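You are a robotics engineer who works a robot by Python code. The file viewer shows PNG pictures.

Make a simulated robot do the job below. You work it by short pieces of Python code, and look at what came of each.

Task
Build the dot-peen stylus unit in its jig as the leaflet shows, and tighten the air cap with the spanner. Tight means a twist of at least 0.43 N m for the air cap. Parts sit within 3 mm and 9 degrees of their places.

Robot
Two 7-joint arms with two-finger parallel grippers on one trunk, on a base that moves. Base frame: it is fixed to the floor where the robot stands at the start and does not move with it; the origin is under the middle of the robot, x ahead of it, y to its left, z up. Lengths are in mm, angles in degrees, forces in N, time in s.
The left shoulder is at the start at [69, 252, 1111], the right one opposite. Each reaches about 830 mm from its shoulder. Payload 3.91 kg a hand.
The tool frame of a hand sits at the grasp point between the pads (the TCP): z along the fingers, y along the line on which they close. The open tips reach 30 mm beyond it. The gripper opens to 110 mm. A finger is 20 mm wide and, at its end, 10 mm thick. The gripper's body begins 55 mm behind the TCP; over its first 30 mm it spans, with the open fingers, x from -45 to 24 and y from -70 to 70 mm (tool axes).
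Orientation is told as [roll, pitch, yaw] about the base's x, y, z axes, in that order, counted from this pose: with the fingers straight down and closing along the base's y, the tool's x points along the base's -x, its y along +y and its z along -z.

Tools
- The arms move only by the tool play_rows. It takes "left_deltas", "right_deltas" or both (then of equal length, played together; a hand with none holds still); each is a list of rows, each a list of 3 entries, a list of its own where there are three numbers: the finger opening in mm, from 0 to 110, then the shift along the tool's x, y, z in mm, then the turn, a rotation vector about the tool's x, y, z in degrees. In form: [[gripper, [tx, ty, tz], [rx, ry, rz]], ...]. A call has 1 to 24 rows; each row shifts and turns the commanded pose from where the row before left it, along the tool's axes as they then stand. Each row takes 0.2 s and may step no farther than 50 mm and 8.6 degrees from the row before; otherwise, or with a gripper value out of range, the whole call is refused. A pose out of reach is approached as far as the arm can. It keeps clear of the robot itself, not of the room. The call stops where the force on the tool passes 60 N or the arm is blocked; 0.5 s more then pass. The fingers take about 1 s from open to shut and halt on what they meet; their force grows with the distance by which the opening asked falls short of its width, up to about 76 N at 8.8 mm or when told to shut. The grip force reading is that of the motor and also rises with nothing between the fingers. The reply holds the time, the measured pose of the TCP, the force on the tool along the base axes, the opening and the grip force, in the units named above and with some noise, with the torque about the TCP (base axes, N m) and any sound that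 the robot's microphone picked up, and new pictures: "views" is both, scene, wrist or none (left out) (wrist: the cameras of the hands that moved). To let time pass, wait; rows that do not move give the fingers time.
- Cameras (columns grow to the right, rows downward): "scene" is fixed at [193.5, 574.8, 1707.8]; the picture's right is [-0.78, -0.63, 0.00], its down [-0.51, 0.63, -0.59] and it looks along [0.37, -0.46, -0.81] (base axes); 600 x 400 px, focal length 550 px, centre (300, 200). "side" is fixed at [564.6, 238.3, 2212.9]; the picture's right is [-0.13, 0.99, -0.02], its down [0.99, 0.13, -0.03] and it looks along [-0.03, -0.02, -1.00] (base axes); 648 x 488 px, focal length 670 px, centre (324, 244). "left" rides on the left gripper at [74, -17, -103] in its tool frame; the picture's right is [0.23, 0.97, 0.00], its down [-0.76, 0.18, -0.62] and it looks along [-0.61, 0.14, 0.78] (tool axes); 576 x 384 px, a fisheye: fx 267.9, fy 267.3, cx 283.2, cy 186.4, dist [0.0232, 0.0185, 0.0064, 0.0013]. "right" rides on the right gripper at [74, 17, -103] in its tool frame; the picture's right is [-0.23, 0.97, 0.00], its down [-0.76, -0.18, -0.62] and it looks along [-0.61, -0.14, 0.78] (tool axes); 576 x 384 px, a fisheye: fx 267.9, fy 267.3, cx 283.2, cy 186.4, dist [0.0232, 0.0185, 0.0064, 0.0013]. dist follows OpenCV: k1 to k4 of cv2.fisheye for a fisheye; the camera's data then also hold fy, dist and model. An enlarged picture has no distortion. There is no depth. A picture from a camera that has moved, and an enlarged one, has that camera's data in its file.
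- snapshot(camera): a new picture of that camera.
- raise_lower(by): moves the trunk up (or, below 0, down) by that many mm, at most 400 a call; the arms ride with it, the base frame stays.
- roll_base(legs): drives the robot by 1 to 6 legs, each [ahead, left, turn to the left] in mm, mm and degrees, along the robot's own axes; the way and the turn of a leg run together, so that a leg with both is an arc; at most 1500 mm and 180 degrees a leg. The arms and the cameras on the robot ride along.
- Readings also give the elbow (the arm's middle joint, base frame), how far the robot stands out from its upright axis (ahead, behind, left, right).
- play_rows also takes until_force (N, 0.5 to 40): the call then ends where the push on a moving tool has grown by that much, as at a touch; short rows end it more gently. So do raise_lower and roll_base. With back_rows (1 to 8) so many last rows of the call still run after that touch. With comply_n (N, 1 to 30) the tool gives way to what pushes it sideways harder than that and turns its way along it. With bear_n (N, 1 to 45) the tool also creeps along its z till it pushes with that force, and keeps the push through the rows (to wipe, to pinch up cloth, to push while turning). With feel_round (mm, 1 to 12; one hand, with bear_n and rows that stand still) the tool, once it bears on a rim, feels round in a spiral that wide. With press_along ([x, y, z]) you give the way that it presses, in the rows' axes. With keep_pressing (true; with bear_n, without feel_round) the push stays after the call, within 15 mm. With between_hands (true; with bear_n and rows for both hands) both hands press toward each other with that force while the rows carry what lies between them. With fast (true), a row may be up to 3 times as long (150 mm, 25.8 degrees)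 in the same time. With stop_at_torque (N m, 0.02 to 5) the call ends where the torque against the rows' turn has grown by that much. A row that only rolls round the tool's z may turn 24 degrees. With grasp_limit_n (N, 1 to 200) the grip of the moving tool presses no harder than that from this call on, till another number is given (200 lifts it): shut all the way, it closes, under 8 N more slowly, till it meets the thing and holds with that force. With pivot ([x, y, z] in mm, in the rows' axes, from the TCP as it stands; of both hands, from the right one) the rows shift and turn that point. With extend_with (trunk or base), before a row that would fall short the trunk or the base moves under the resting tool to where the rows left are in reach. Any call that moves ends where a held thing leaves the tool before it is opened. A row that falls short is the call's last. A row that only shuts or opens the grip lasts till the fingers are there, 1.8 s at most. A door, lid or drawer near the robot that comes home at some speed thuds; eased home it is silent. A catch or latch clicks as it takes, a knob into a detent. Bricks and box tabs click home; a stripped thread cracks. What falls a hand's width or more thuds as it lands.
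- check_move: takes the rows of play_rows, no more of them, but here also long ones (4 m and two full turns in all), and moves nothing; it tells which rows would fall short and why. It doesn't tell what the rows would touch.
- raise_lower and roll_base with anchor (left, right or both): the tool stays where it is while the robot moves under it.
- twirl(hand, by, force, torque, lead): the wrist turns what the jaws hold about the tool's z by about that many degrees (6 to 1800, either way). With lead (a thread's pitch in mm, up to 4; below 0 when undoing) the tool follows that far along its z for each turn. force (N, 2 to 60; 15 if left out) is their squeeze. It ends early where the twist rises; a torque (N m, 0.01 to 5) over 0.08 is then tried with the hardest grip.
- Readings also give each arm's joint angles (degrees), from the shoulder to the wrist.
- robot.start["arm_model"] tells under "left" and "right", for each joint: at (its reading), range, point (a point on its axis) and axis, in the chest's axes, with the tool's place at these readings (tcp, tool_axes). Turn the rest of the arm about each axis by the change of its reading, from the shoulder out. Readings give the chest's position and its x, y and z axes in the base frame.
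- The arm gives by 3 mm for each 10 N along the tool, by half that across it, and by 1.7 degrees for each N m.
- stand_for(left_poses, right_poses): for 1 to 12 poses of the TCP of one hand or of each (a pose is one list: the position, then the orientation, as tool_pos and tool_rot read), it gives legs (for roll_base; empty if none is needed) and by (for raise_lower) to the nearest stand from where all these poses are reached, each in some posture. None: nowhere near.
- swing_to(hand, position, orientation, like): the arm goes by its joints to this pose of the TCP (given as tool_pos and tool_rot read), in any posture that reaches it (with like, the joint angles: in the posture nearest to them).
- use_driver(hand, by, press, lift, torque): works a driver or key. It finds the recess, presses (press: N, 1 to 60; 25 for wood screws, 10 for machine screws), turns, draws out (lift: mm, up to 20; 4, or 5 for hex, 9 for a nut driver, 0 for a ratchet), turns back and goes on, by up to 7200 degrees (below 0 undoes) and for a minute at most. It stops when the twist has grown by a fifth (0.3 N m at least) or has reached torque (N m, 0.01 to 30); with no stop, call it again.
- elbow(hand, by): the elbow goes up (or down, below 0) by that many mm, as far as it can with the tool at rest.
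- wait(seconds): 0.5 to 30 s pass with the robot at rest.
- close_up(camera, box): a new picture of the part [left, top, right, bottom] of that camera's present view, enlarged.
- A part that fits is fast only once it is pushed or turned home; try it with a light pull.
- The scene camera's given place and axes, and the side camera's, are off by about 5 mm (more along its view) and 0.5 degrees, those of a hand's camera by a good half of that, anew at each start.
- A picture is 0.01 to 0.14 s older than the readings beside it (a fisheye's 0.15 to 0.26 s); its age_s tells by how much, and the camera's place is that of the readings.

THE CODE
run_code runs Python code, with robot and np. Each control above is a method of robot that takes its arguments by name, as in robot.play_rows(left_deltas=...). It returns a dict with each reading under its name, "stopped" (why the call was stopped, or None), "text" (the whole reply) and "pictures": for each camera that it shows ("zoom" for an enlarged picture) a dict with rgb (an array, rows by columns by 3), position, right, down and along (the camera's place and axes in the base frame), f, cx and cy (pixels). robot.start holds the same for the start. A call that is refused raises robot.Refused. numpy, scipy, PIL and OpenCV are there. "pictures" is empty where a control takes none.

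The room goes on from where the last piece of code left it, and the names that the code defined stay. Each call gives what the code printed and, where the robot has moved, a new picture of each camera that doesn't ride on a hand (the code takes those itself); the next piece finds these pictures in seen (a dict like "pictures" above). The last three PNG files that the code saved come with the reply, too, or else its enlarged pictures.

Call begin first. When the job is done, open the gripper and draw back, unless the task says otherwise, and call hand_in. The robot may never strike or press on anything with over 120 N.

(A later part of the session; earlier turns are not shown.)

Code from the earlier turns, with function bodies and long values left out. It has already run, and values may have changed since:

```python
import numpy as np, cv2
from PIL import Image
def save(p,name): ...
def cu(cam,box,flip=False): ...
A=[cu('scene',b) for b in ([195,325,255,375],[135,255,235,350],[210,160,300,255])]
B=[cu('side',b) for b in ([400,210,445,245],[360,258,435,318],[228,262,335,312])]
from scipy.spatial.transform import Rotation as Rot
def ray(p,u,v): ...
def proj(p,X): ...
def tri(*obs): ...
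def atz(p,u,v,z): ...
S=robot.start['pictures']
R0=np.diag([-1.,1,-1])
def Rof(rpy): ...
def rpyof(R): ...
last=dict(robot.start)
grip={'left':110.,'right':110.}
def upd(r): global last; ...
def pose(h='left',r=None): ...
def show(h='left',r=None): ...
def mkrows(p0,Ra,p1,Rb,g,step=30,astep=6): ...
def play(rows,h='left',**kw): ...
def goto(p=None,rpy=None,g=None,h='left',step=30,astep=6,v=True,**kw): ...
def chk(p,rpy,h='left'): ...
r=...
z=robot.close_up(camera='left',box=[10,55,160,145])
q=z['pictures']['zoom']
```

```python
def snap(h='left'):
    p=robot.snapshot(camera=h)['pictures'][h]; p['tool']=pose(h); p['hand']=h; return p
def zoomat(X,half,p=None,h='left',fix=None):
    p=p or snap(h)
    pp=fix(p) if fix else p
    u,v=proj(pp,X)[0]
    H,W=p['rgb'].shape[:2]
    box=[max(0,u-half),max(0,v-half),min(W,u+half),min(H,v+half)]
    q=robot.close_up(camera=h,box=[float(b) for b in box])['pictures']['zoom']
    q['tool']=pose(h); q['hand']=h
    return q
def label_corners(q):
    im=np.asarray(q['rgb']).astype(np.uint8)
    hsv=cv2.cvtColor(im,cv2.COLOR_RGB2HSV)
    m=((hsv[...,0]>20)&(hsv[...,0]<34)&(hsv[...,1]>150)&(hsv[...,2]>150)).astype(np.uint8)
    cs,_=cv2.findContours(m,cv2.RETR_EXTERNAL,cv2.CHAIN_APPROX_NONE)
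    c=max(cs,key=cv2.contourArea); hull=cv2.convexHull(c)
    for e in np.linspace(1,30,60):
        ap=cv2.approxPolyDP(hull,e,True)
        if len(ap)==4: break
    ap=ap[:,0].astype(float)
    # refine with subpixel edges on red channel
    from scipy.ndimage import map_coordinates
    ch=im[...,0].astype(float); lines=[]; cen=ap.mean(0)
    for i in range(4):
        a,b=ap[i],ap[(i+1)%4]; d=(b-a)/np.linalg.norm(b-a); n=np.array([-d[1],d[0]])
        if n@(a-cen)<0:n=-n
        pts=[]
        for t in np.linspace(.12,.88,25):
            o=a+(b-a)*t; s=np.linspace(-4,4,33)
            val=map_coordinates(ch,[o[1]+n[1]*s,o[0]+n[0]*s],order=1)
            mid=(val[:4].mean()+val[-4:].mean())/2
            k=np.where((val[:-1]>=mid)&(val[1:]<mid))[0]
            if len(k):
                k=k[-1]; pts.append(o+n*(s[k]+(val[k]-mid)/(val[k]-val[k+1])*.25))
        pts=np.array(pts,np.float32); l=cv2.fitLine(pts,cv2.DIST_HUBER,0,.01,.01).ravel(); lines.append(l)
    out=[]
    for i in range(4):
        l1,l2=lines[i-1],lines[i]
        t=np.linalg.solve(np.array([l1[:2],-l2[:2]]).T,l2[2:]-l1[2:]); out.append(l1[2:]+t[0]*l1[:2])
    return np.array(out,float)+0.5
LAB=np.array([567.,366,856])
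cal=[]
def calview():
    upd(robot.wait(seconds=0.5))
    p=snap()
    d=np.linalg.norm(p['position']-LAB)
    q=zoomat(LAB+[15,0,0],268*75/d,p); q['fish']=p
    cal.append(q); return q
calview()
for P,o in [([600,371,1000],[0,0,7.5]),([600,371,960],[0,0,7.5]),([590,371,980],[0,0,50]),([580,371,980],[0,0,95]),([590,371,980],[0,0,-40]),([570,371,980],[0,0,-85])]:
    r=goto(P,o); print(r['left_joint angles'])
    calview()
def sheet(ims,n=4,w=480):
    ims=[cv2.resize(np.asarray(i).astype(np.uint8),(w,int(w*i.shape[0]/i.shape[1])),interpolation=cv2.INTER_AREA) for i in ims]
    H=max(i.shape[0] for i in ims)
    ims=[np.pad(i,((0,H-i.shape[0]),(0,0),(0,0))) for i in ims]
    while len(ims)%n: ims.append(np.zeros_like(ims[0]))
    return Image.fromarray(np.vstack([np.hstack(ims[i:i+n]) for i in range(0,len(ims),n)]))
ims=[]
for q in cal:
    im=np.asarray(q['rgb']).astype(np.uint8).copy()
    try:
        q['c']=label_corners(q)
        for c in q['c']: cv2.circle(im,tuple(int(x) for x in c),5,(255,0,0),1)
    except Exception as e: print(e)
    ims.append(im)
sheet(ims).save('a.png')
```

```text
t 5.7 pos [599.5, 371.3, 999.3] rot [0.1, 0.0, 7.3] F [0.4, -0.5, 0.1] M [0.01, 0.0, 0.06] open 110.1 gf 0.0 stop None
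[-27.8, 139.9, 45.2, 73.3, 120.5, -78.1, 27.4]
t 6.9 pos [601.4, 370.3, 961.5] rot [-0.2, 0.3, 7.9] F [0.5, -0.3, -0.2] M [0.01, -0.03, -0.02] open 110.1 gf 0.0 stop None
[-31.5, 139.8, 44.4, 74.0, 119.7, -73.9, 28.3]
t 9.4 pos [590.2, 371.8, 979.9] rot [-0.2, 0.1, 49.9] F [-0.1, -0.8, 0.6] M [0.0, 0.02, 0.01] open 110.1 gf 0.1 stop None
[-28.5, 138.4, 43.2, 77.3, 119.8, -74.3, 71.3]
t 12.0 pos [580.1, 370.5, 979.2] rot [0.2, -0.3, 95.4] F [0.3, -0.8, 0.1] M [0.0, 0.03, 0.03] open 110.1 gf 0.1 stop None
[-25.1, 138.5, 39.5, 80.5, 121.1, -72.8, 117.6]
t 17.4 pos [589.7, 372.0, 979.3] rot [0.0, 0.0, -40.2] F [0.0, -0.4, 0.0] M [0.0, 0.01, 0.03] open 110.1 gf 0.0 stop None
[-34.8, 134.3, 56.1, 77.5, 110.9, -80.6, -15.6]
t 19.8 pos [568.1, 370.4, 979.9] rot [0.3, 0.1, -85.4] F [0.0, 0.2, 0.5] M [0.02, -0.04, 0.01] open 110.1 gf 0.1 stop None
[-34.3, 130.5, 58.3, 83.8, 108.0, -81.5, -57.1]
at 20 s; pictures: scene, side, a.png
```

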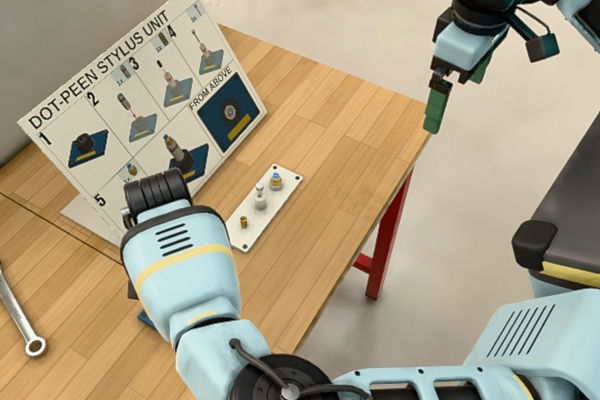

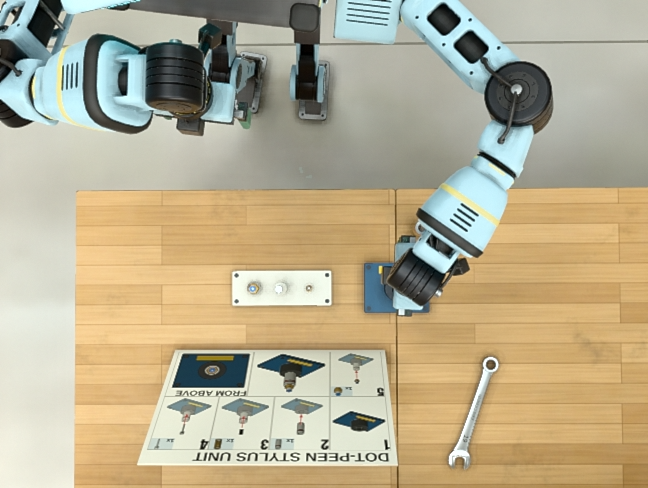

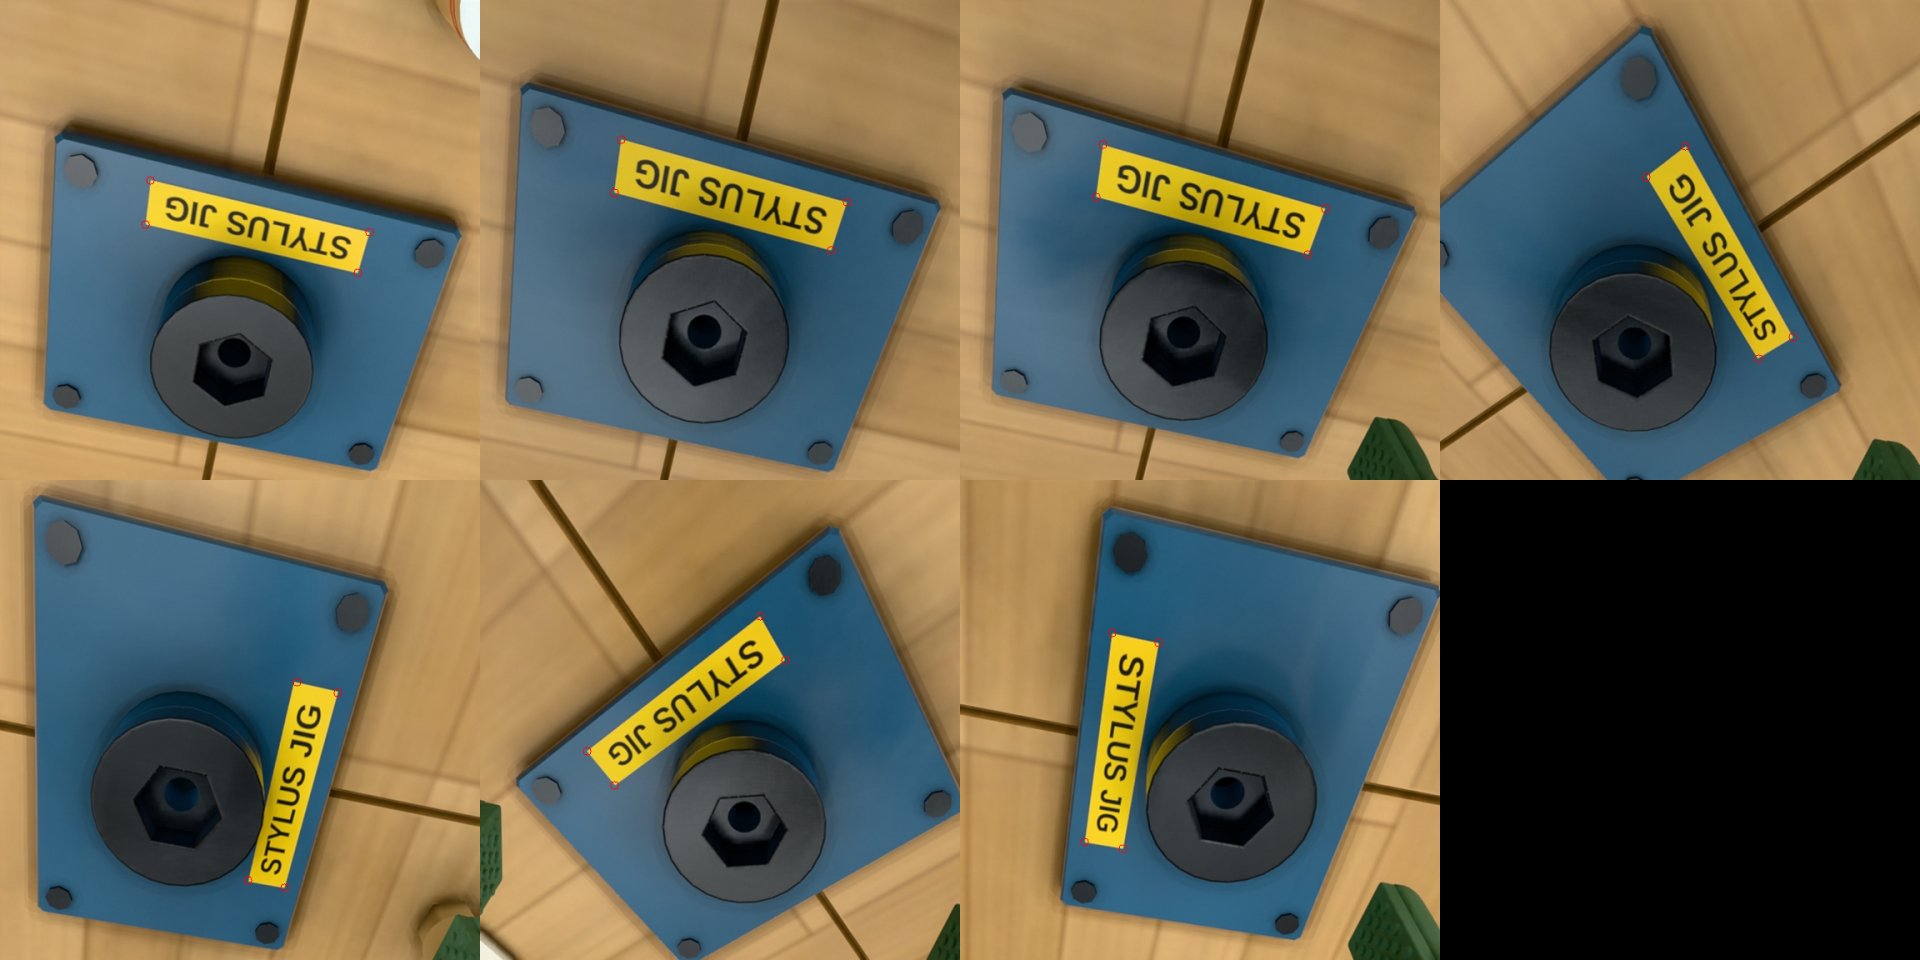

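```python
for P,o in [([540,371,990],[0,0,7.5]),([590,320,1000],[0,0,7.5]),([560,420,1000],[0,0,7.5]),([570,371,1000],[0,-22,7.5]),([570,350,1000],[18,0,7.5]),([570,390,1000],[-18,0,7.5]),([530,371,1000],[0,0,7.5])]:
    print(chk(P,o))
    r=goto(P,o); print(r['left_joint angles'])
    calview()
ims=[]
for q in cal:
    im=np.asarray(q['rgb']).astype(np.uint8).copy()
    q['c']=label_corners(q)
    for c in q['c']: cv2.circle(im,tuple(int(x) for x in c),5,(255,0,0),1)
    ims.append(im)
sheet(ims[7:]).save('a.png')
th=np.radians(7.5); ex=np.array([np.cos(th),np.sin(th),0]); ey=np.array([-np.sin(th),np.cos(th),0]); ez=np.array([0,0,1.])
for q in cal:
    W=np.array([atz(q,u,v,856) for u,v in q['c']]); c=W.mean(0)
    key=[int((w-c)@ex>0)*2+int((w-c)@ey>0) for w in W]
    q['c']=q['c'][np.argsort(key)]
    P,R=q['tool']; print(sorted(key),c,R.T@(q['position']-P))
from scipy.optimize import least_squares
def fixcam(p,x):
    P,R=p['tool']; D=R@Rot.from_rotvec(np.radians(x[3:6])).as_matrix()@R.T
    o=dict(p); o['position']=np.array(p['position'])+R@x[:3]
    for k in('right','down','along'): o[k]=D@np.array(p[k])
    return o
def res(x):
    X=x[6:].reshape(4,3); out=[]
    for q in cal:
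        f=fixcam(q,x); d=np.linalg.norm(X[0]-f['position'])
        out.append(((proj(f,X)-q['c'])*d/q['f']).ravel())
    out.append(x[:3]/3*.1); out.append(x[3:6]/.3*.1)
    return np.concatenate(out)
x0=np.r_[np.zeros(6),np.array([atz(cal[0],u,v,856) for u,v in cal[0]['c']]).ravel()]
s=least_squares(res,x0); print(s.x[:6]); print(s.x[6:].reshape(4,3)); print(np.round(s.fun[:-6].reshape(-1,8),2))
print(np.sqrt(np.diag(np.linalg.inv(s.jac.T@s.jac)))[:9]*s.fun.std())
```

```text
every row is in reach
t 23.9 pos [540.7, 370.7, 990.6] rot [-0.1, -0.1, 7.4] F [0.1, -0.2, 0.2] M [0.01, 0.0, -0.01] open 110.1 gf 0.0 stop None
[-25.6, 128.5, 50.1, 91.0, 111.5, -79.4, 37.3]
every row is in reach
t 25.5 pos [591.2, 319.2, 1000.1] rot [0.2, 0.3, 7.3] F [-0.6, 0.2, 0.5] M [0.02, 0.02, 0.03] open 110.1 gf 0.0 stop None
[-30.6, 140.6, 52.9, 79.0, 116.2, -79.8, 36.8]
every row is in reach
t 27.2 pos [558.8, 420.8, 999.1] rot [-0.2, 0.3, 7.6] F [-0.4, -0.5, -0.9] M [0.0, 0.02, 0.01] open 110.1 gf 0.1 stop None
[-26.2, 127.9, 48.9, 81.3, 112.8, -81.9, 27.6]
every row is in reach
t 28.8 pos [569.9, 370.8, 1001.1] rot [-0.1, -22.2, 7.6] F [0.1, 0.6, 0.7] M [0.0, -0.01, 0.0] open 110.1 gf 0.1 stop None
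[-20.8, 123.4, 48.2, 102.3, 92.4, -64.1, 49.1]
every row is in reach
t 30.7 pos [570.2, 349.7, 998.8] rot [18.2, -0.1, 7.7] F [-0.6, 0.1, 0.3] M [0.03, 0.02, 0.01] open 110.1 gf 0.1 stop None
[-29.0, 141.9, 50.8, 84.5, 103.6, -88.4, 43.9]
every row is in reach
t 33.1 pos [570.5, 390.8, 1000.2] rot [-18.3, 0.1, 7.5] F [-1.1, -0.1, 0.7] M [0.03, 0.0, -0.02] open 110.1 gf 0.0 stop None
[-34.1, 124.0, 60.2, 77.7, 122.7, -79.2, 22.6]
every row is in reach
t 34.8 pos [529.5, 371.1, 999.5] rot [0.1, -0.3, 7.5] F [0.5, -0.1, -0.4] M [-0.02, 0.0, -0.01] open 110.1 gf 0.2 stop None
[-27.1, 125.1, 55.6, 94.1, 108.1, -83.3, 39.9]
[0, 1, 2, 3] [568.65 365.03 856.  ] [  72.68  -16.09 -103.06]
[0, 1, 2, 3] [564.69 363.91 856.  ] [  72.75  -18.2  -103.56]
[0, 1, 2, 3] [563.51 363.97 856.  ] [  75.08  -18.08 -102.15]
[0, 1, 2, 3] [565.1 370.8 856. ] [  73.52  -16.67 -102.16]
[0, 1, 2, 3] [560.26 374.25 856.  ] [  73.19  -15.75 -102.71]
[0, 1, 2, 3] [560.28 360.33 856.  ] [  74.35  -18.27 -102.37]
[0, 1, 2, 3] [556.41 357.93 856.  ] [  71.31  -16.65 -102.16]
[0, 1, 2, 3] [568.81 364.94 856.  ] [  73.15  -17.06 -104.4 ]
[0, 1, 2, 3] [564.78 368.64 856.  ] [  75.14  -16.78 -103.4 ]
[0, 1, 2, 3] [567.05 361.01 856.  ] [  73.66  -16.33 -102.49]
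[0, 1, 2, 3] [570.23 365.31 856.  ] [  73.    -17.33 -103.54]
[0, 1, 2, 3] [566.38 367.05 856.  ] [  73.95  -17.73 -103.89]
[0, 1, 2, 3] [566.81 361.64 856.  ] [  74.54  -16.07 -102.23]
[0, 1, 2, 3] [569.45 364.78 856.  ] [  73.66  -16.74 -102.96]
[-1.73  6.87 -0.14  0.69  0.98  0.13]
[[556.61 331.17 871.64]
 [548.13 400.92 871.06]
 [570.58 332.85 871.5 ]
 [562.22 402.62 870.61]]
[[-0.11 -0.15 -0.04 -0.11 -0.12 -0.24 -0.15  0.1 ]
 [ 0.96  0.01  0.69 -0.14  0.93 -0.19  0.6  -0.14]
 [ 0.42  1.13 -0.08  0.78  0.46  0.82 -0.08  0.6 ]
 [ 0.49 -1.19  0.49 -0.46  0.51 -1.29  0.2  -0.51]
 [ 0.04  0.07  0.05  0.61 -1.01  0.27  0.28  0.65]
 [-0.59  1.25 -0.94  1.44 -0.62  1.18 -0.96  1.24]
 [-0.07 -0.21  0.04 -1.54 -0.06 -0.17  0.13 -1.56]
 [-0.25 -0.08 -0.39  0.02 -0.28 -0.16 -0.4   0.02]
 [-0.58  0.15 -0.34  0.05 -0.42  0.52 -0.26 -0.03]
 [ 0.36  0.31 -0.05  0.27  0.15  0.17 -0.06  0.2 ]
 [-0.06 -0.85 -0.25 -1.23  0.01 -0.78 -0.   -1.2 ]
 [ 1.42 -0.15  0.85  0.26  1.18 -0.33  0.68  0.11]
 [-0.58  0.28 -0.55 -0.12 -0.48  0.2  -0.49  0.04]
 [-0.19  0.02  0.06  0.31 -0.29 -0.1  -0.19  0.55]]
[0.78 0.88 0.67 0.23 0.21 0.12 0.22 0.21 0.66]
at 35 s; pictures: scene, side, a.png
```

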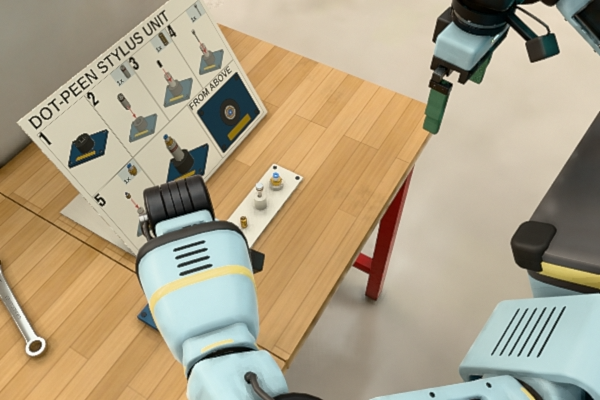

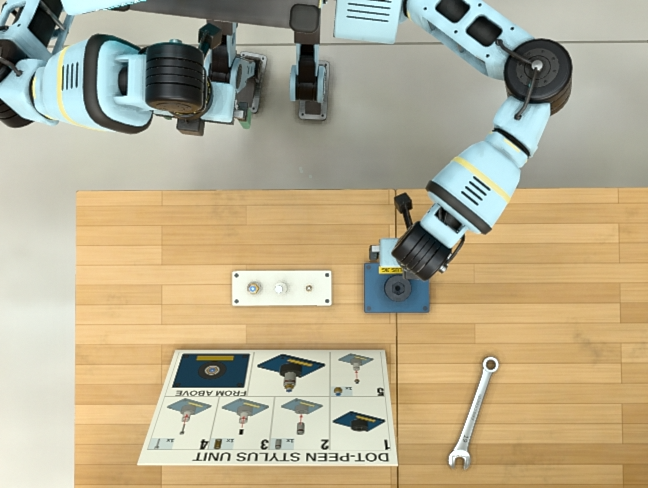

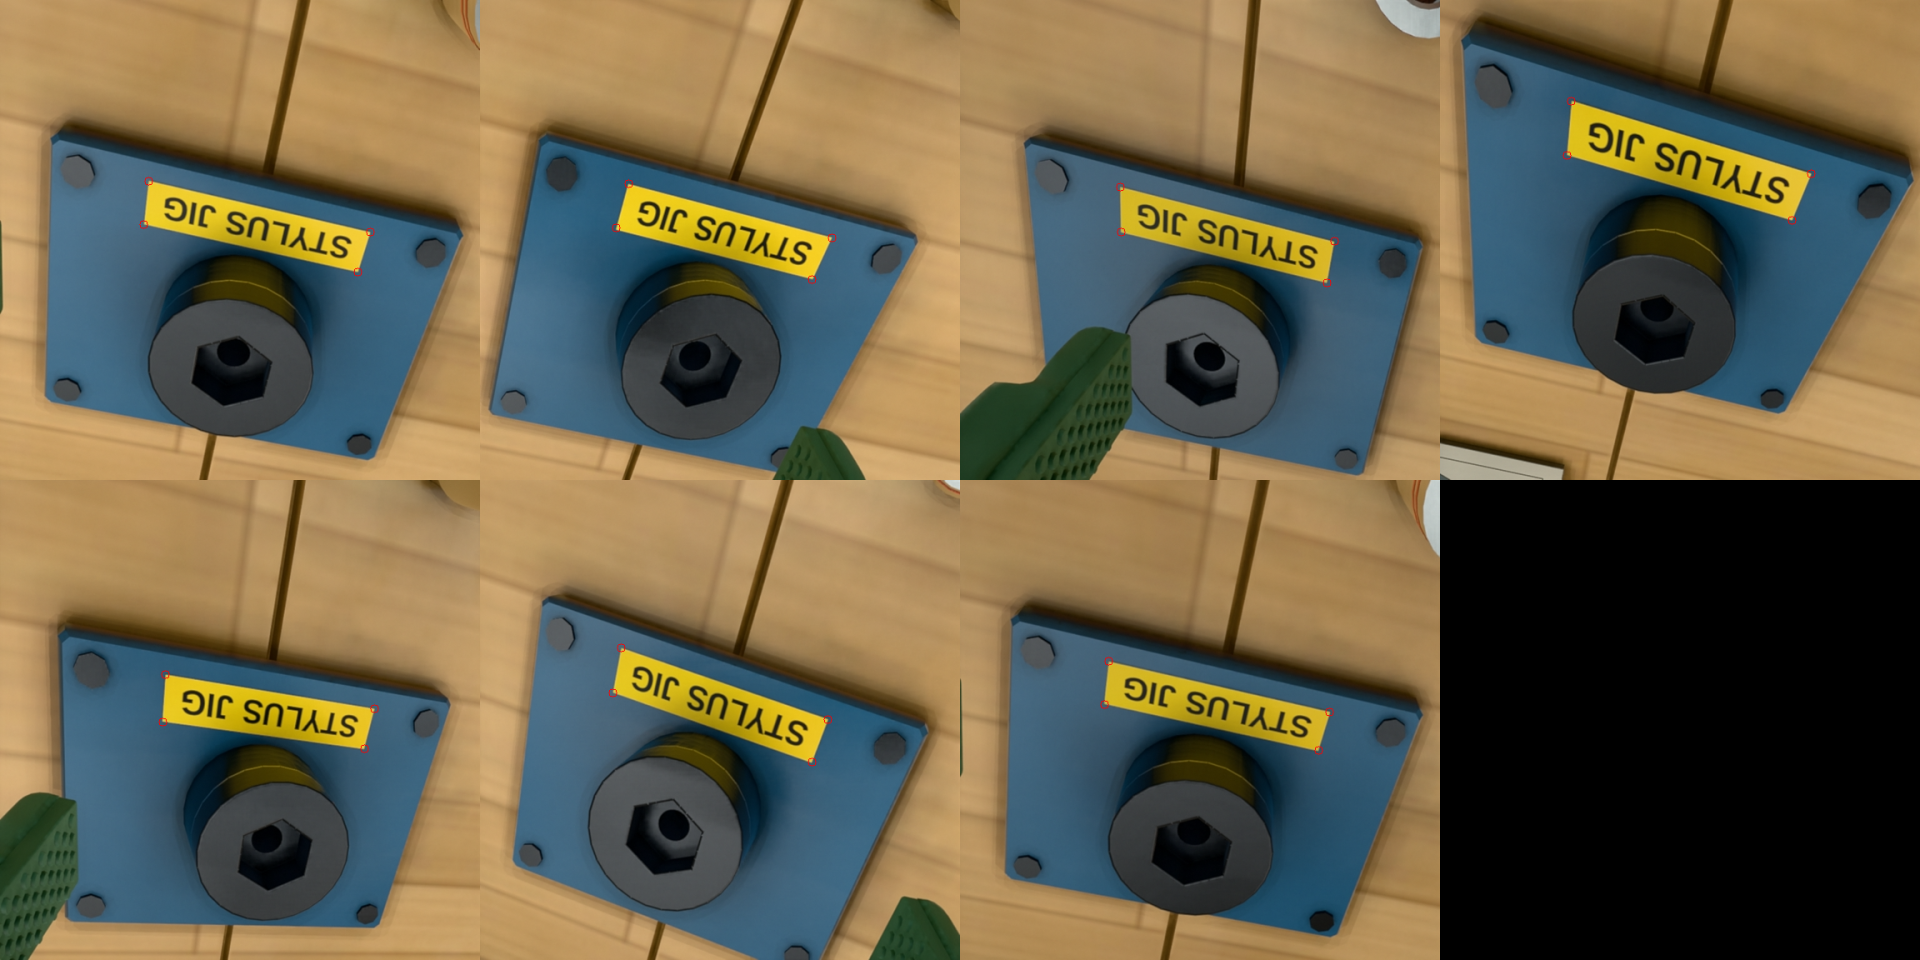

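```python
from scipy.ndimage import map_coordinates, gaussian_filter
JO=[[-27.1]*7]
joints=[[-13.7,134.7,36.3,89.7,122.1,-76.5,32.4],[-27.8,139.9,45.2,73.3,120.5,-78.1,27.4],[-31.5,139.8,44.4,74.0,119.7,-73.9,28.3],[-28.5,138.4,43.2,77.3,119.8,-74.3,71.3],[-25.1,138.5,39.5,80.5,121.1,-72.8,117.6],[-34.8,134.3,56.1,77.5,110.9,-80.6,-15.6],[-34.3,130.5,58.3,83.8,108.0,-81.5,-57.1],[-25.6,128.5,50.1,91.0,111.5,-79.4,37.3],[-30.6,140.6,52.9,79.0,116.2,-79.8,36.8],[-26.2,127.9,48.9,81.3,112.8,-81.9,27.6],[-20.8,123.4,48.2,102.3,92.4,-64.1,49.1],[-29.0,141.9,50.8,84.5,103.6,-88.4,43.9],[-34.1,124.0,60.2,77.7,122.7,-79.2,22.6],[-27.1,125.1,55.6,94.1,108.1,-83.3,39.9]]
def fk(j,r=None,h='left'):
    r=r or last; m=robot.start['arm_model'][h]
    R=np.eye(3);t=np.zeros(3)
    for a,a0,pt,ax in zip(j,m['at'],m['point'],m['axis']):
        ax=np.array(ax)/np.linalg.norm(ax); Ri=Rot.from_rotvec(ax*np.radians(a-a0)).as_matrix(); pt=np.array(pt)
        t=t+R@(pt-Ri@pt); R=R@Ri
    C=np.array(r['chest axes']).T
    Rt=C@R@np.array(m['tool_axes']).T
    return np.array(r['chest position'])+C@(R@np.array(m['tcp'])+t),Rot.from_matrix(Rt).as_matrix()
for q,j in zip(cal,joints):
    P,R=fk(j); q['fk']=(P,R); print(q['tool'][0]-P, rpyof(q['tool'][1])-rpyof(R), R.T@(q['position']-P))
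CX=s.x[:6].copy()
def ortho(p,c,z,half,res=8,e1=None,e2=None):
    e1=ex if e1 is None else e1; e2=ey if e2 is None else e2
    g=(np.arange(int(2*half*res))+.5)/res-half
    U,V=np.meshgrid(g,g)
    X=np.array([c[0],c[1],z])+V[...,None]*e1+U[...,None]*e2
    uv=proj(p,X.reshape(-1,3)).reshape(*U.shape,2).astype(np.float32)-.5
    return cv2.remap(np.asarray(p['rgb']).astype(np.uint8),uv[...,0],uv[...,1],cv2.INTER_LINEAR)
# hex centre / bolts by hand from the sheets
k=576/480
print(tri((fixcam(cal[0],CX),232*k,368*k),(fixcam(cal[2],CX),(1184-960)*k,345*k),(fixcam(cal[4],CX),177*k,(806-480)*k),(fixcam(cal[6],CX),(1231-960)*k,(807-480)*k)))
for b in [((82,171),(1029,132),(353,613),(1084,891)),((429,253),(1383,232),(267,932),(1130,553)),((67,396),(1014,381),(64,542),(1287,923)),((361,453),(1292,440),(59,897),(1405,616))]:
    print(tri(*[(fixcam(cal[i],CX),(u%480)*k,(v%480)*k) for i,(u,v) in zip((0,2,4,6),b)]))
```

```text
[1.29 1.2  0.35] [-0.02 -0.05  0.04] [  71.32  -15.09 -103.34]
[ 0.54  1.58 -2.71] [ 0.04  0.09 -0.08] [  71.89  -16.68 -100.94]
[ 1.73  0.74 -0.84] [-0.05  0.07 -0.01] [  73.14  -17.49 -101.41]
[2.09 1.83 5.92] [-0.31 -0.11 -0.04] [  71.02  -16.49 -108.04]
[1.88 0.91 0.85] [-0.   -0.01  0.06] [  72.46  -17.78 -103.55]
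[1.92 1.15 3.17] [-0.04 -0.01  0.13] [  73.61  -16.25 -105.54]
[-0.04  1.24  2.59] [ 0.05 -0.03  0.21] [  72.55  -16.93 -104.69]
[ 0.8   2.   -0.04] [ 0.05 -0.14 -0.08] [  72.38  -15.16 -104.17]
[2.44 0.8  0.57] [-0.07 -0.09 -0.01] [  72.79  -16.15 -103.87]
[1.92 0.37 0.93] [ 0.16 -0.06  0.02] [  71.81  -16.54 -103.31]
[ 1.69  0.72 -2.76] [-0.01  0.18 -0.14] [  72.13  -16.56 -100.56]
[ 1.76  0.91 -0.61] [ 0.01 -0.02  0.03] [  72.09  -17.36 -103.09]
[2.07 1.78 0.19] [ 0.06  0.16 -0.07] [  71.95  -14.79 -103.1 ]
[2.18 1.11 0.56] [-0.25 -0.   -0.01] [  71.36  -15.46 -103.57]
(array([595.07, 371.11, 899.85]), array([0.49, 0.63, 0.37, 0.72]))
(array([561.11, 310.26, 871.27]), array([0.7 , 1.02, 0.11, 0.42]))
(array([547.68, 421.32, 870.85]), array([0.51, 0.73, 0.55, 0.55]))
(array([643.31, 319.98, 869.39]), array([0.45, 0.67, 0.69, 0.9 ]))
(array([628.99, 431.23, 870.33]), array([0.45, 0.89, 1.05, 0.67]))
at 35 s; pictures: none, as the robot has not moved
```

```python
def edge_search(img,uv,n,rng,sig=0.8,pol=None):
    s_=np.arange(-rng,rng+.01,.5)
    P=uv[:,None,:]+n[:,None,:]*s_[None,:,None]-.5
    prof=np.stack([map_coordinates(img[...,c],[P[...,1],P[...,0]],order=1,mode='nearest') for c in range(3)],-1)
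    from scipy.ndimage import gaussian_filter1d
    g=gaussian_filter1d(prof,sig*2,axis=1,order=1,mode='nearest')*2
    m=np.linalg.norm(g,axis=2)
    if pol is not None: m=np.maximum(0,g@np.array(pol,float)/np.linalg.norm(pol))
    k=m[:,1:-1].argmax(1)+1; i=np.arange(len(k))
    a,b,c=m[i,k-1],m[i,k],m[i,k+1]
    off=s_[k]+np.clip(.5*(a-c)/np.minimum(a-2*b+c,-1e-9),-1,1)*.5
    H,W=img.shape[:2]
    ok=(uv[:,0]>rng+1)&(uv[:,1]>rng+1)&(uv[:,0]<W-rng-1)&(uv[:,1]<H-rng-1)&(k>1)&(k<len(s_)-2)
    return off,b*ok
def seg(a,b,n,m=.12):
    t=np.linspace(m,1-m,n)[:,None]; a=np.array(a,float);b=np.array(b,float)
    return a+(b-a)*t,np.tile((b-a)/np.linalg.norm(b-a),(n,1))
def circ(c,r,n,a0=0,a1=360):
    a=np.radians(np.linspace(a0,a1,n,endpoint=(a1-a0)<360))
    return np.array(c,float)+r*np.c_[np.cos(a),np.sin(a),0*a],np.c_[-np.sin(a),np.cos(a),0*a]
def poly(pts,n):
    o=[seg(pts[i],pts[(i+1)%len(pts)],n) for i in range(len(pts))]
    return np.vstack([a for a,b in o]),np.vstack([b for a,b in o])
def cat(*o): return np.vstack([a for a,b in o]),np.vstack([b for a,b in o])
def hexpts(c,af,ang):
    a=np.radians(ang+60*np.arange(6)); return np.array(c,float)+af/np.sqrt(3)*np.c_[np.cos(a),np.sin(a),0*a]
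def jigmodel(m,top=True):
    lx,lw,bx,by,bz,br,tz,tr,af=m
    o=[poly([[lx-lw/2,-35,0],[lx+lw/2,-35,0],[lx+lw/2,35,0],[lx-lw/2,35,0]],12)]
    o+=[circ([sx*bx,sy*by,bz],br,16) for sx in(-1,1) for sy in(-1,1)]
    if top: o+=[circ([0,0,tz],tr,48),poly(hexpts([0,0,tz],af,0),5)]
    return cat(*o)
JC=np.array([595.1,371.0,871.]); JY=7.0
def Rz(a): return Rot.from_euler('z',a,degrees=True).as_matrix()
def camd(p,d):
    # small change of the camera: turn about JC, then shift
    D=Rot.from_rotvec(np.radians(d[3:])).as_matrix(); o=dict(p)
    o['position']=JC+D@(p['position']-JC)+d[:3]
    for k in('right','down','along'): o[k]=D@p[k]
    return o
def measure(p,X,T,rng,thr=2.5,pol=None):
    uv=proj(p,X); t=proj(p,X+T*.1)-uv; t/=np.linalg.norm(t,axis=1)[:,None]; n=np.c_[t[:,1],-t[:,0]]
    if 'fl' not in p: p['fl']=np.asarray(p['rgb'],float)
    off,st=edge_search(p['fl'],uv,n,rng,pol=pol)
    return uv+n*off[:,None],n,(st>thr)*1.
JM=np.array([-35.8,14,41.5,56,0.5,4.7,29,26,24.])
fc=[fixcam(q,CX) for q in cal]; Dd=np.zeros((len(cal),6))
def W_(X): return X@Rz(JY).T+JC
for it,rng in enumerate((9,6,4,3,3)):
    X,T=jigmodel(JM); ms=[measure(camd(f,d),W_(X),T@Rz(JY).T,rng) for f,d in zip(fc,Dd)]
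    def res(x):
        X,_=jigmodel(x[:9]); X=W_(X)
        return np.concatenate([((proj(camd(f,d),X)-u)*n).sum(1)*w for f,d,(u,n,w) in zip(fc,x[9:].reshape(-1,6),ms)]+[x[9:]*.1])
    s2=least_squares(res,np.r_[JM,Dd.ravel()],loss='soft_l1',f_scale=.5,max_nfev=15)
    JM=s2.x[:9];Dd=s2.x[9:].reshape(-1,6); print(JM,np.median(abs(s2.fun)))
print(Dd)
def draw(p,*Xs,im=None,col=[(255,0,0),(0,255,0),(0,255,255),(255,0,255),(255,255,0)]):
    im=np.asarray(p['rgb']).astype(np.uint8).copy() if im is None else im
    for X,c in zip(Xs,col*5):
        for u,v in proj(p,X):
            if abs(u)<5000 and abs(v)<5000: cv2.circle(im,(int((u-.5)*16),int((v-.5)*16)),14,c,-1,cv2.LINE_AA,4)
    return im
sheet([draw(camd(f,d),W_(jigmodel(JM)[0])) for f,d in list(zip(fc,Dd))[::3]],3,576).save('a.png')
```

```text
[-35.98  14.11  41.    55.92   0.97   4.85  29.62  25.71  23.36] 0.3611843929472225
[-35.97  14.12  40.96  55.9    0.86   4.91  29.53  25.76  23.37] 0.3076373254668435
[-35.97  14.12  40.94  55.91   0.8    4.91  29.51  25.77  23.39] 0.31438970367916896
[-35.97  14.12  40.94  55.91   0.82   4.9   29.49  25.77  23.41] 0.30623421075524115
[-35.97  14.12  40.94  55.91   0.81   4.91  29.48  25.78  23.41] 0.30183525410815937
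[[ 0.29 -0.18 -0.5   1.42 -1.24  0.31]
 [-0.06  0.62 -1.5   1.44 -1.08  0.25]
 [ 0.85  0.45 -1.44  1.3  -0.72  0.28]
 [-0.63 -0.46 -1.32  1.64  0.29  0.08]
 [-0.35  0.42 -1.62  1.07  0.99  0.1 ]
 [ 0.84 -1.5  -0.27 -0.05 -2.16  0.06]
 [-0.18  0.55  0.34 -1.04 -1.07  0.13]
 [ 0.62 -0.37 -0.81  1.44 -1.07  0.21]
 [ 0.52 -0.03 -0.98  1.5  -0.94  0.22]
 [ 0.63 -0.26 -0.82  1.17 -1.26  0.17]
 [ 0.36 -0.15 -1.48  1.16 -1.27  0.47]
 [ 0.4   1.36 -1.71  1.42 -1.2  -0.06]
 [ 0.44 -0.5  -0.06  1.19 -1.18  0.45]
 [ 0.26 -0.25  0.44  1.42 -1.17  0.2 ]]
at 35 s; pictures: a.png
```

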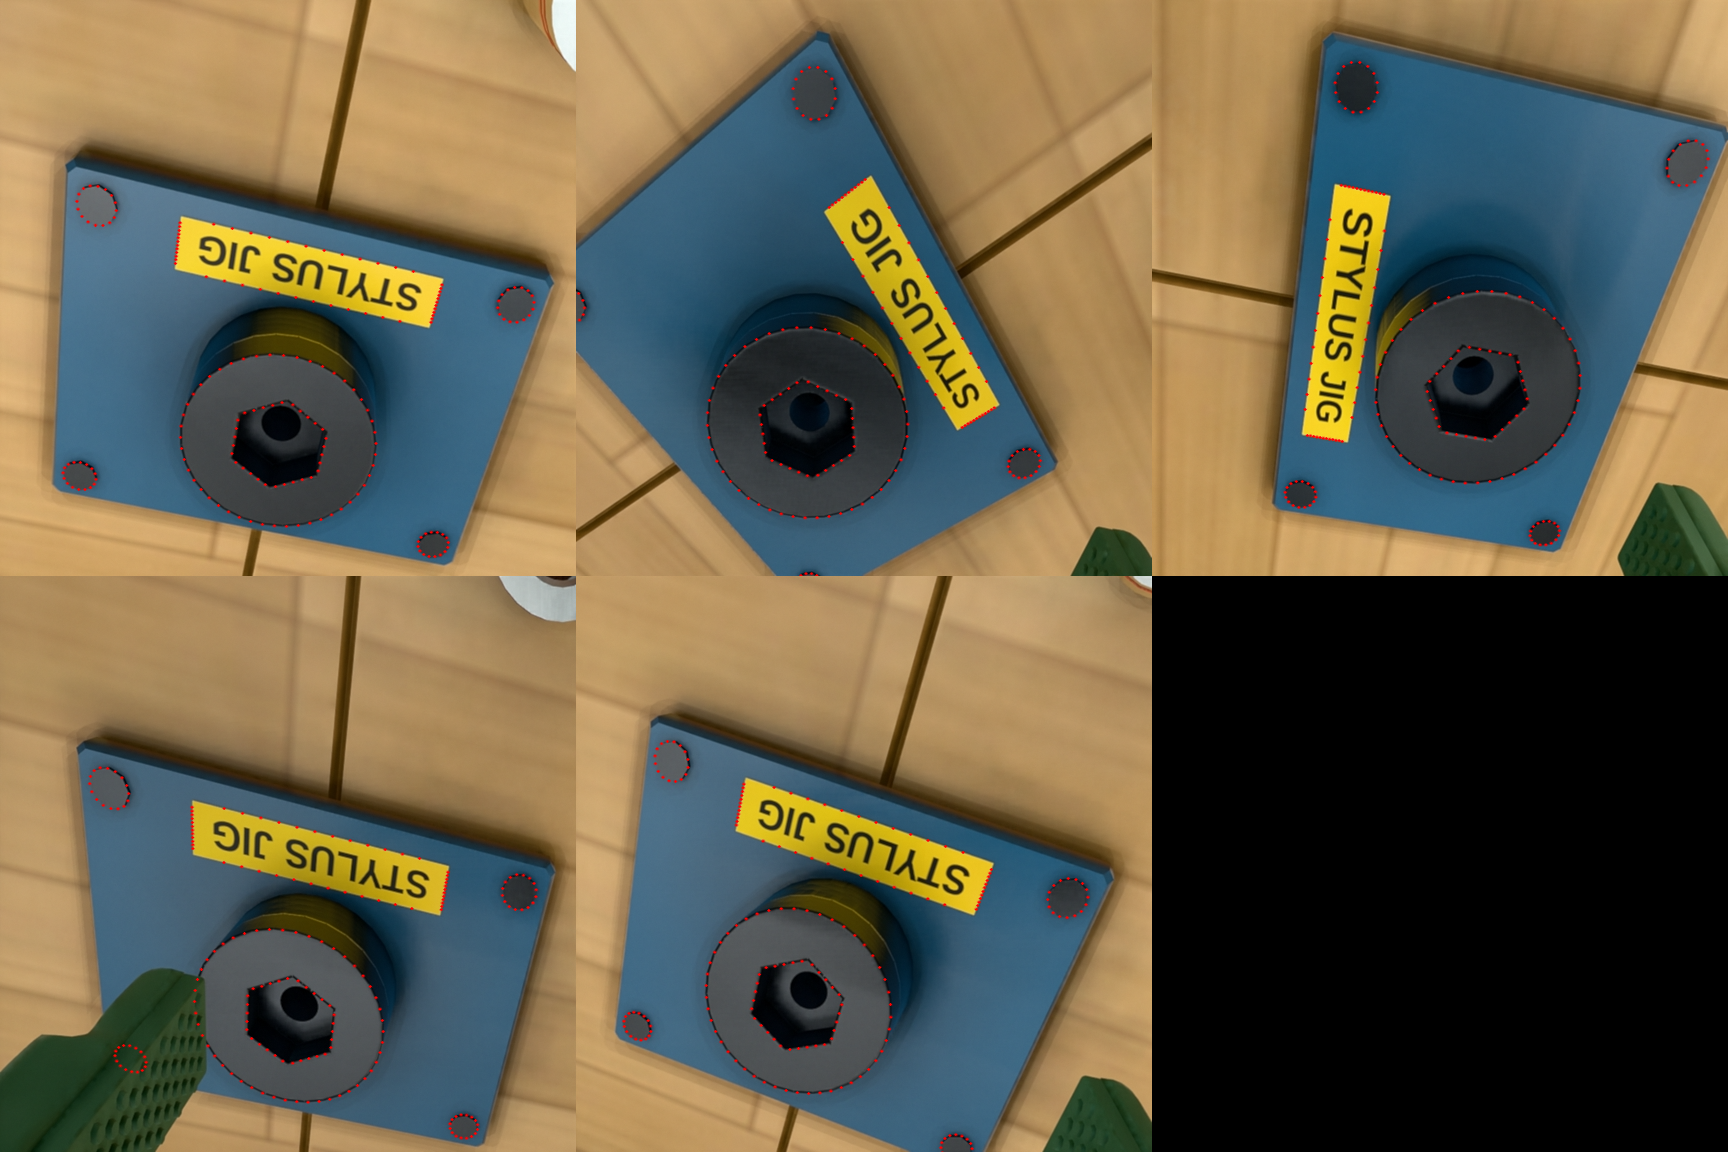

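```python
def camR(p): 
    return Rot.from_matrix(np.array([p['right'],p['down'],p['along']]).T).as_matrix()
pn=[camd(f,d) for f,d in zip(fc,Dd)]
Rnom=Rot.from_matrix(np.array([[0.2274,0.9738,-0.0008],np.cross([-0.6067,0.1423,0.7821],[0.2274,0.9738,-0.0008]),[-0.6067,0.1423,0.7821]]).T).as_matrix()
for q in cal: print(np.degrees(Rot.from_matrix(q['tool'][1].T@camR(q)@Rnom.T).as_rotvec()),end=' ')
print()
def he(x,usecam):
    out=[]
    for q,p in zip(cal,pn):
        if usecam: 
            R=camR(q)@Rnom.T; P=q['position']-R@np.array([73.6,-17,-103.])
        else: P,R=q['tool']
        Rc=Rz(x[9])@camR(p); Pc=JC+x[6:9]+Rz(x[9])@(p['position']-JC)*(1+x[10])
        Rt=Rc@(Rot.from_rotvec(np.radians(x[3:6])).as_matrix()@Rnom).T
        Pt=Pc-Rt@x[:3]
        out.append(np.r_[(Pt-P),np.degrees(Rot.from_matrix(Rt@R.T).as_rotvec())*5])
    return np.r_[np.concatenate(out),x[10]*200]
for uc in(0,1):
    s3=least_squares(he,np.r_[74,-17,-103,np.zeros(8)],args=(uc,)); print(uc,s3.x,s3.x[10]); print(s3.fun[:-1].reshape(-1,6)*[1,1,1,.2,.2,.2]); print(np.sqrt(np.diag(np.linalg.inv(s3.jac.T@s3.jac)))*s3.fun.std())
    if uc==0: HE=s3.x.copy()
```

```text
[-0. -0.  0.] [ 0.18 -0.07 -0.02] [0.02 0.04 0.12] [ 0.   -0.03 -0.12] [ 0.05 -0.01  0.07] [-0.09  0.03  0.01] [ 0.01 -0.02  0.02] [0.06 0.11 0.02] [ 0.06 -0.08 -0.05] [-0.01 -0.    0.08] [ 0.01  0.01 -0.14] [-0.03 -0.06  0.2 ] [ 0.07 -0.19 -0.02] [-0.02  0.04 -0.  ] 
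0 [  75.26  -14.19 -101.33   -0.46   -0.31    0.04    1.18    1.04    1.83   -0.08   -0.  ] -0.0015706621043533504
[[-0.09 -0.21 -0.32  0.11 -0.11  0.15]
 [ 0.8  -0.88  0.53 -0.04 -0.04  0.1 ]
 [ 0.51  0.08 -0.91 -0.04  0.43  0.01]
 [ 0.12  0.06 -0.68 -0.07  0.22  0.04]
 [-0.39  0.81 -0.23 -0.09 -0.33 -0.14]
 [-1.18 -0.02  0.2  -0.   -0.46 -0.11]
 [ 1.55  0.18  0.48  0.13  0.2  -0.05]
 [ 0.88 -0.56  0.77  0.05  0.17  0.02]
 [-0.73 -0.22 -0.58  0.14  0.1   0.12]
 [-0.17  0.67  0.24 -0.14 -0.13 -0.08]
 [-0.02  0.01  0.48 -0.1  -0.12 -0.  ]
 [-0.21  0.16 -0.19  0.13 -0.1  -0.03]
 [-0.8   0.08 -0.16 -0.15 -0.31 -0.04]
 [-0.26 -0.16  0.36  0.12  0.    0.03]]
[0.39 0.42 1.22 0.04 0.04 0.19 0.31 0.31 1.18 0.19 0.  ]
1 [  76.18  -14.48 -100.47   -0.48   -0.29    0.19    0.34    0.26    0.7    -0.24   -0.  ] -0.0008043646581673218
[[-0.99 -1.3  -0.44  0.1  -0.12  0.13]
 [-0.4   0.25 -0.14  0.12  0.03  0.07]
 [ 1.8   1.3  -0.14 -0.03  0.38  0.11]
 [-0.2  -0.14  0.01 -0.09  0.22 -0.1 ]
 [-0.67  0.55 -0.04 -0.09 -0.29 -0.08]
 [ 0.23 -0.66  0.76 -0.12 -0.43 -0.12]
 [ 0.69  0.95  1.2   0.13  0.2  -0.04]
 [ 0.52 -0.48 -0.55  0.11  0.05  0.03]
 [ 0.49 -0.49 -1.16  0.18  0.17  0.05]
 [ 0.01  0.02  0.66 -0.16 -0.15 -0.01]
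 [-0.83 -0.08 -0.04 -0.1  -0.15 -0.16]
 [-0.27  0.88 -0.81  0.09 -0.17  0.15]
 [-0.16 -0.32  0.34 -0.13 -0.1  -0.13]
 [-0.21 -0.48  0.37  0.09 -0.06  0.02]]
[0.41 0.44 1.29 0.04 0.04 0.2  0.33 0.33 1.24 0.2  0.  ]
at 35 s; pictures: none, as the robot has not moved
```

```python
CT=np.array([75.6,-14.3,-101.0]); RC=Rot.from_rotvec(np.radians([-.47,-.30,.1])).as_matrix()@Rnom
JC=np.array([595.9,371.7,872.3]); JY=6.85
ex=Rz(JY)@[1,0,0]; ey=Rz(JY)@[0,1,0]
def setcam(p,P,R):
    o=dict(p); o['position']=P+R@CT; M=R@RC
    o['right'],o['down'],o['along']=M[:,0],M[:,1],M[:,2]; return o
def toolof(p):
    R=camR(p)@RC.T; return p['position']-R@CT,R
def fix(p):
    R2=camR(p)@Rnom.T; P2=p['position']-R2@np.array([73.6,-17,-103.])
    P,R=p['tool']; Rm=Rot.from_matrix([R,R2]).mean().as_matrix()
    return setcam(p,(P+P2)/2,Rm)
def intool(p): return setcam(p,np.zeros(3),np.eye(3))
def zoom(X,mm,p=None):
    p=p or snap(); f=fix(p); d=np.linalg.norm(f['position']-X)
    return fix(zoomat(X,268*mm/d,p,fix=fix))
def zoomtool(Xt,mm,p=None):
    P,R=pose(); return zoom(P+R@np.array(Xt,float),mm,p)
def setgrip(g,n=3,**kw):
    r=play([[float(g),[0,0,0],[0,0,0]]]*n,**kw); show(); return r
def fingerpts(w,z0=-10):
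    o=[]
    for sgn in(-1,1):
        o.append(poly([[-10,sgn*w/2,z0],[10,sgn*w/2,z0],[10,sgn*w/2,30],[-10,sgn*w/2,30]],10)[0])
    return np.vstack(o)
ims=[];FI={}
for g in (60,27,0):
    setgrip(g,grasp_limit_n=15)
    upd(robot.wait(seconds=.7))
    q=zoomtool([0,0,10],45); FI[g]=q
    ims.append(draw(intool(q),fingerpts(last['left_opening']),np.array([[0,0,z] for z in range(-10,50,5)])))
sheet(ims,3,576).save('a.png')
save(snap(),'b.png')
```

```text
t 39.5 pos [529.6, 371.0, 999.3] rot [-0.1, -0.3, 7.5] F [0.2, 0.3, -0.3] M [0.01, 0.0, 0.04] open 62.0 gf 0.1 stop None
t 43.5 pos [529.6, 371.0, 999.3] rot [-0.1, -0.3, 7.5] F [-0.3, 0.2, 0.0] M [-0.02, -0.01, 0.0] open 28.7 gf 0.1 stop None
t 46.6 pos [529.6, 371.0, 999.3] rot [-0.1, -0.3, 7.5] F [0.7, -0.7, 0.2] M [0.01, 0.0, 0.0] open 0.3 gf 19.3 stop None
at 47 s; pictures: scene, side, a.png, b.png
```

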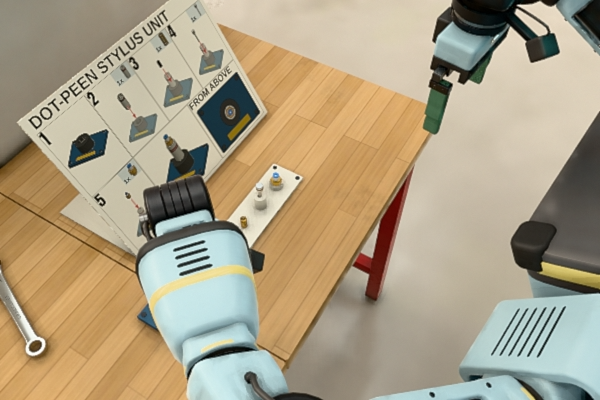

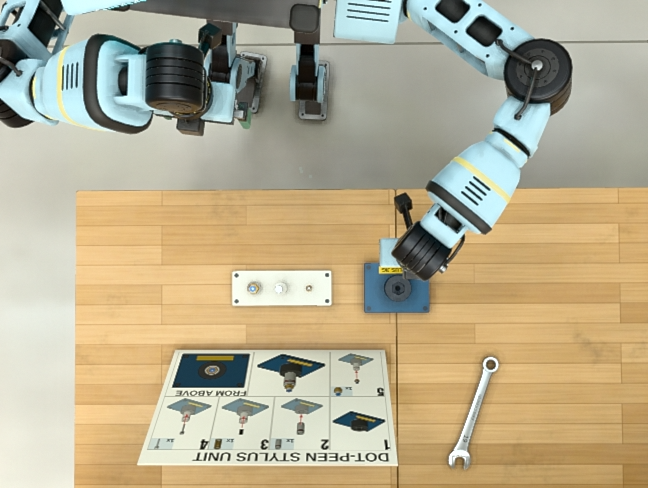

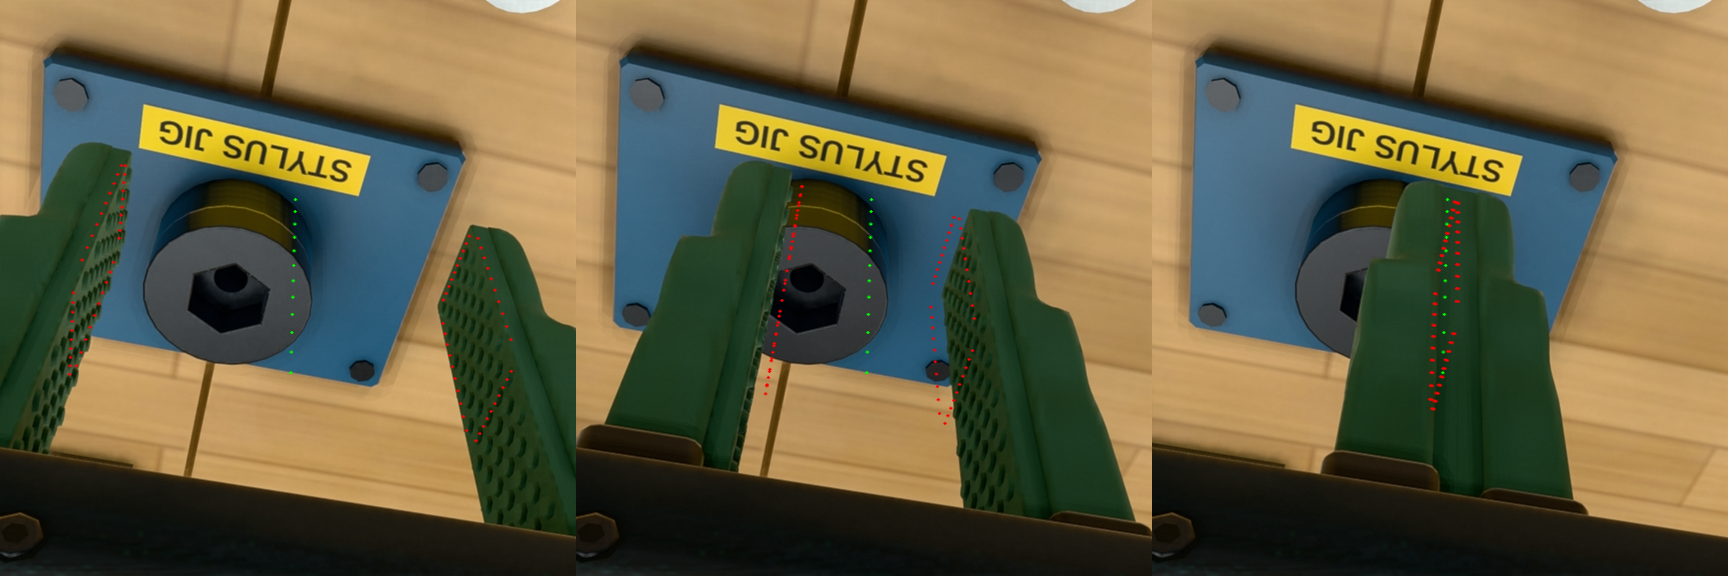

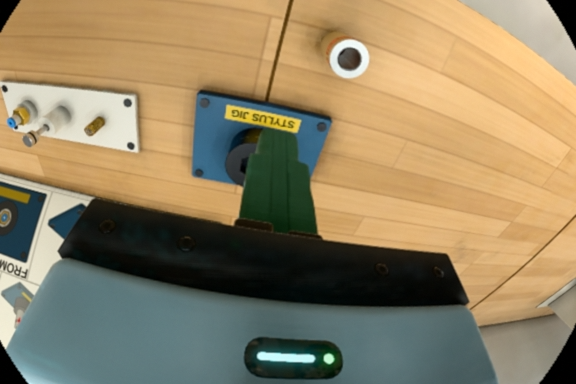

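```python
ims=[];FT={}
for g in (110,70,30):
    setgrip(g,n=6,grasp_limit_n=200)
    upd(robot.wait(seconds=1)); print(last['left_opening'])
    p=snap()
    for sgn in(-1,1):
        q=intool(zoomtool([0,sgn*g/2,27],17,p)); FT[g,sgn]=q
        ims.append(draw(q,fingerpts(last['left_opening'],10)))
sheet(ims[::2]+ims[1::2],3,576).save('a.png')
```

```text
t 49.7 pos [529.6, 371.0, 999.3] rot [-0.1, -0.3, 7.5] F [-0.6, 0.4, 0.0] M [0.0, -0.04, 0.01] open 109.9 gf 0.0 stop None
109.9
t 52.5 pos [529.6, 371.0, 999.3] rot [-0.1, -0.3, 7.5] F [0.6, 0.1, 0.1] M [0.0, -0.01, 0.0] open 70.1 gf 0.1 stop None
70.1
t 55.3 pos [529.6, 371.0, 999.3] rot [-0.1, -0.3, 7.5] F [0.4, -0.7, -0.2] M [-0.01, -0.02, 0.01] open 30.0 gf 0.1 stop None
30.0
at 56 s; pictures: scene, side, a.png
```

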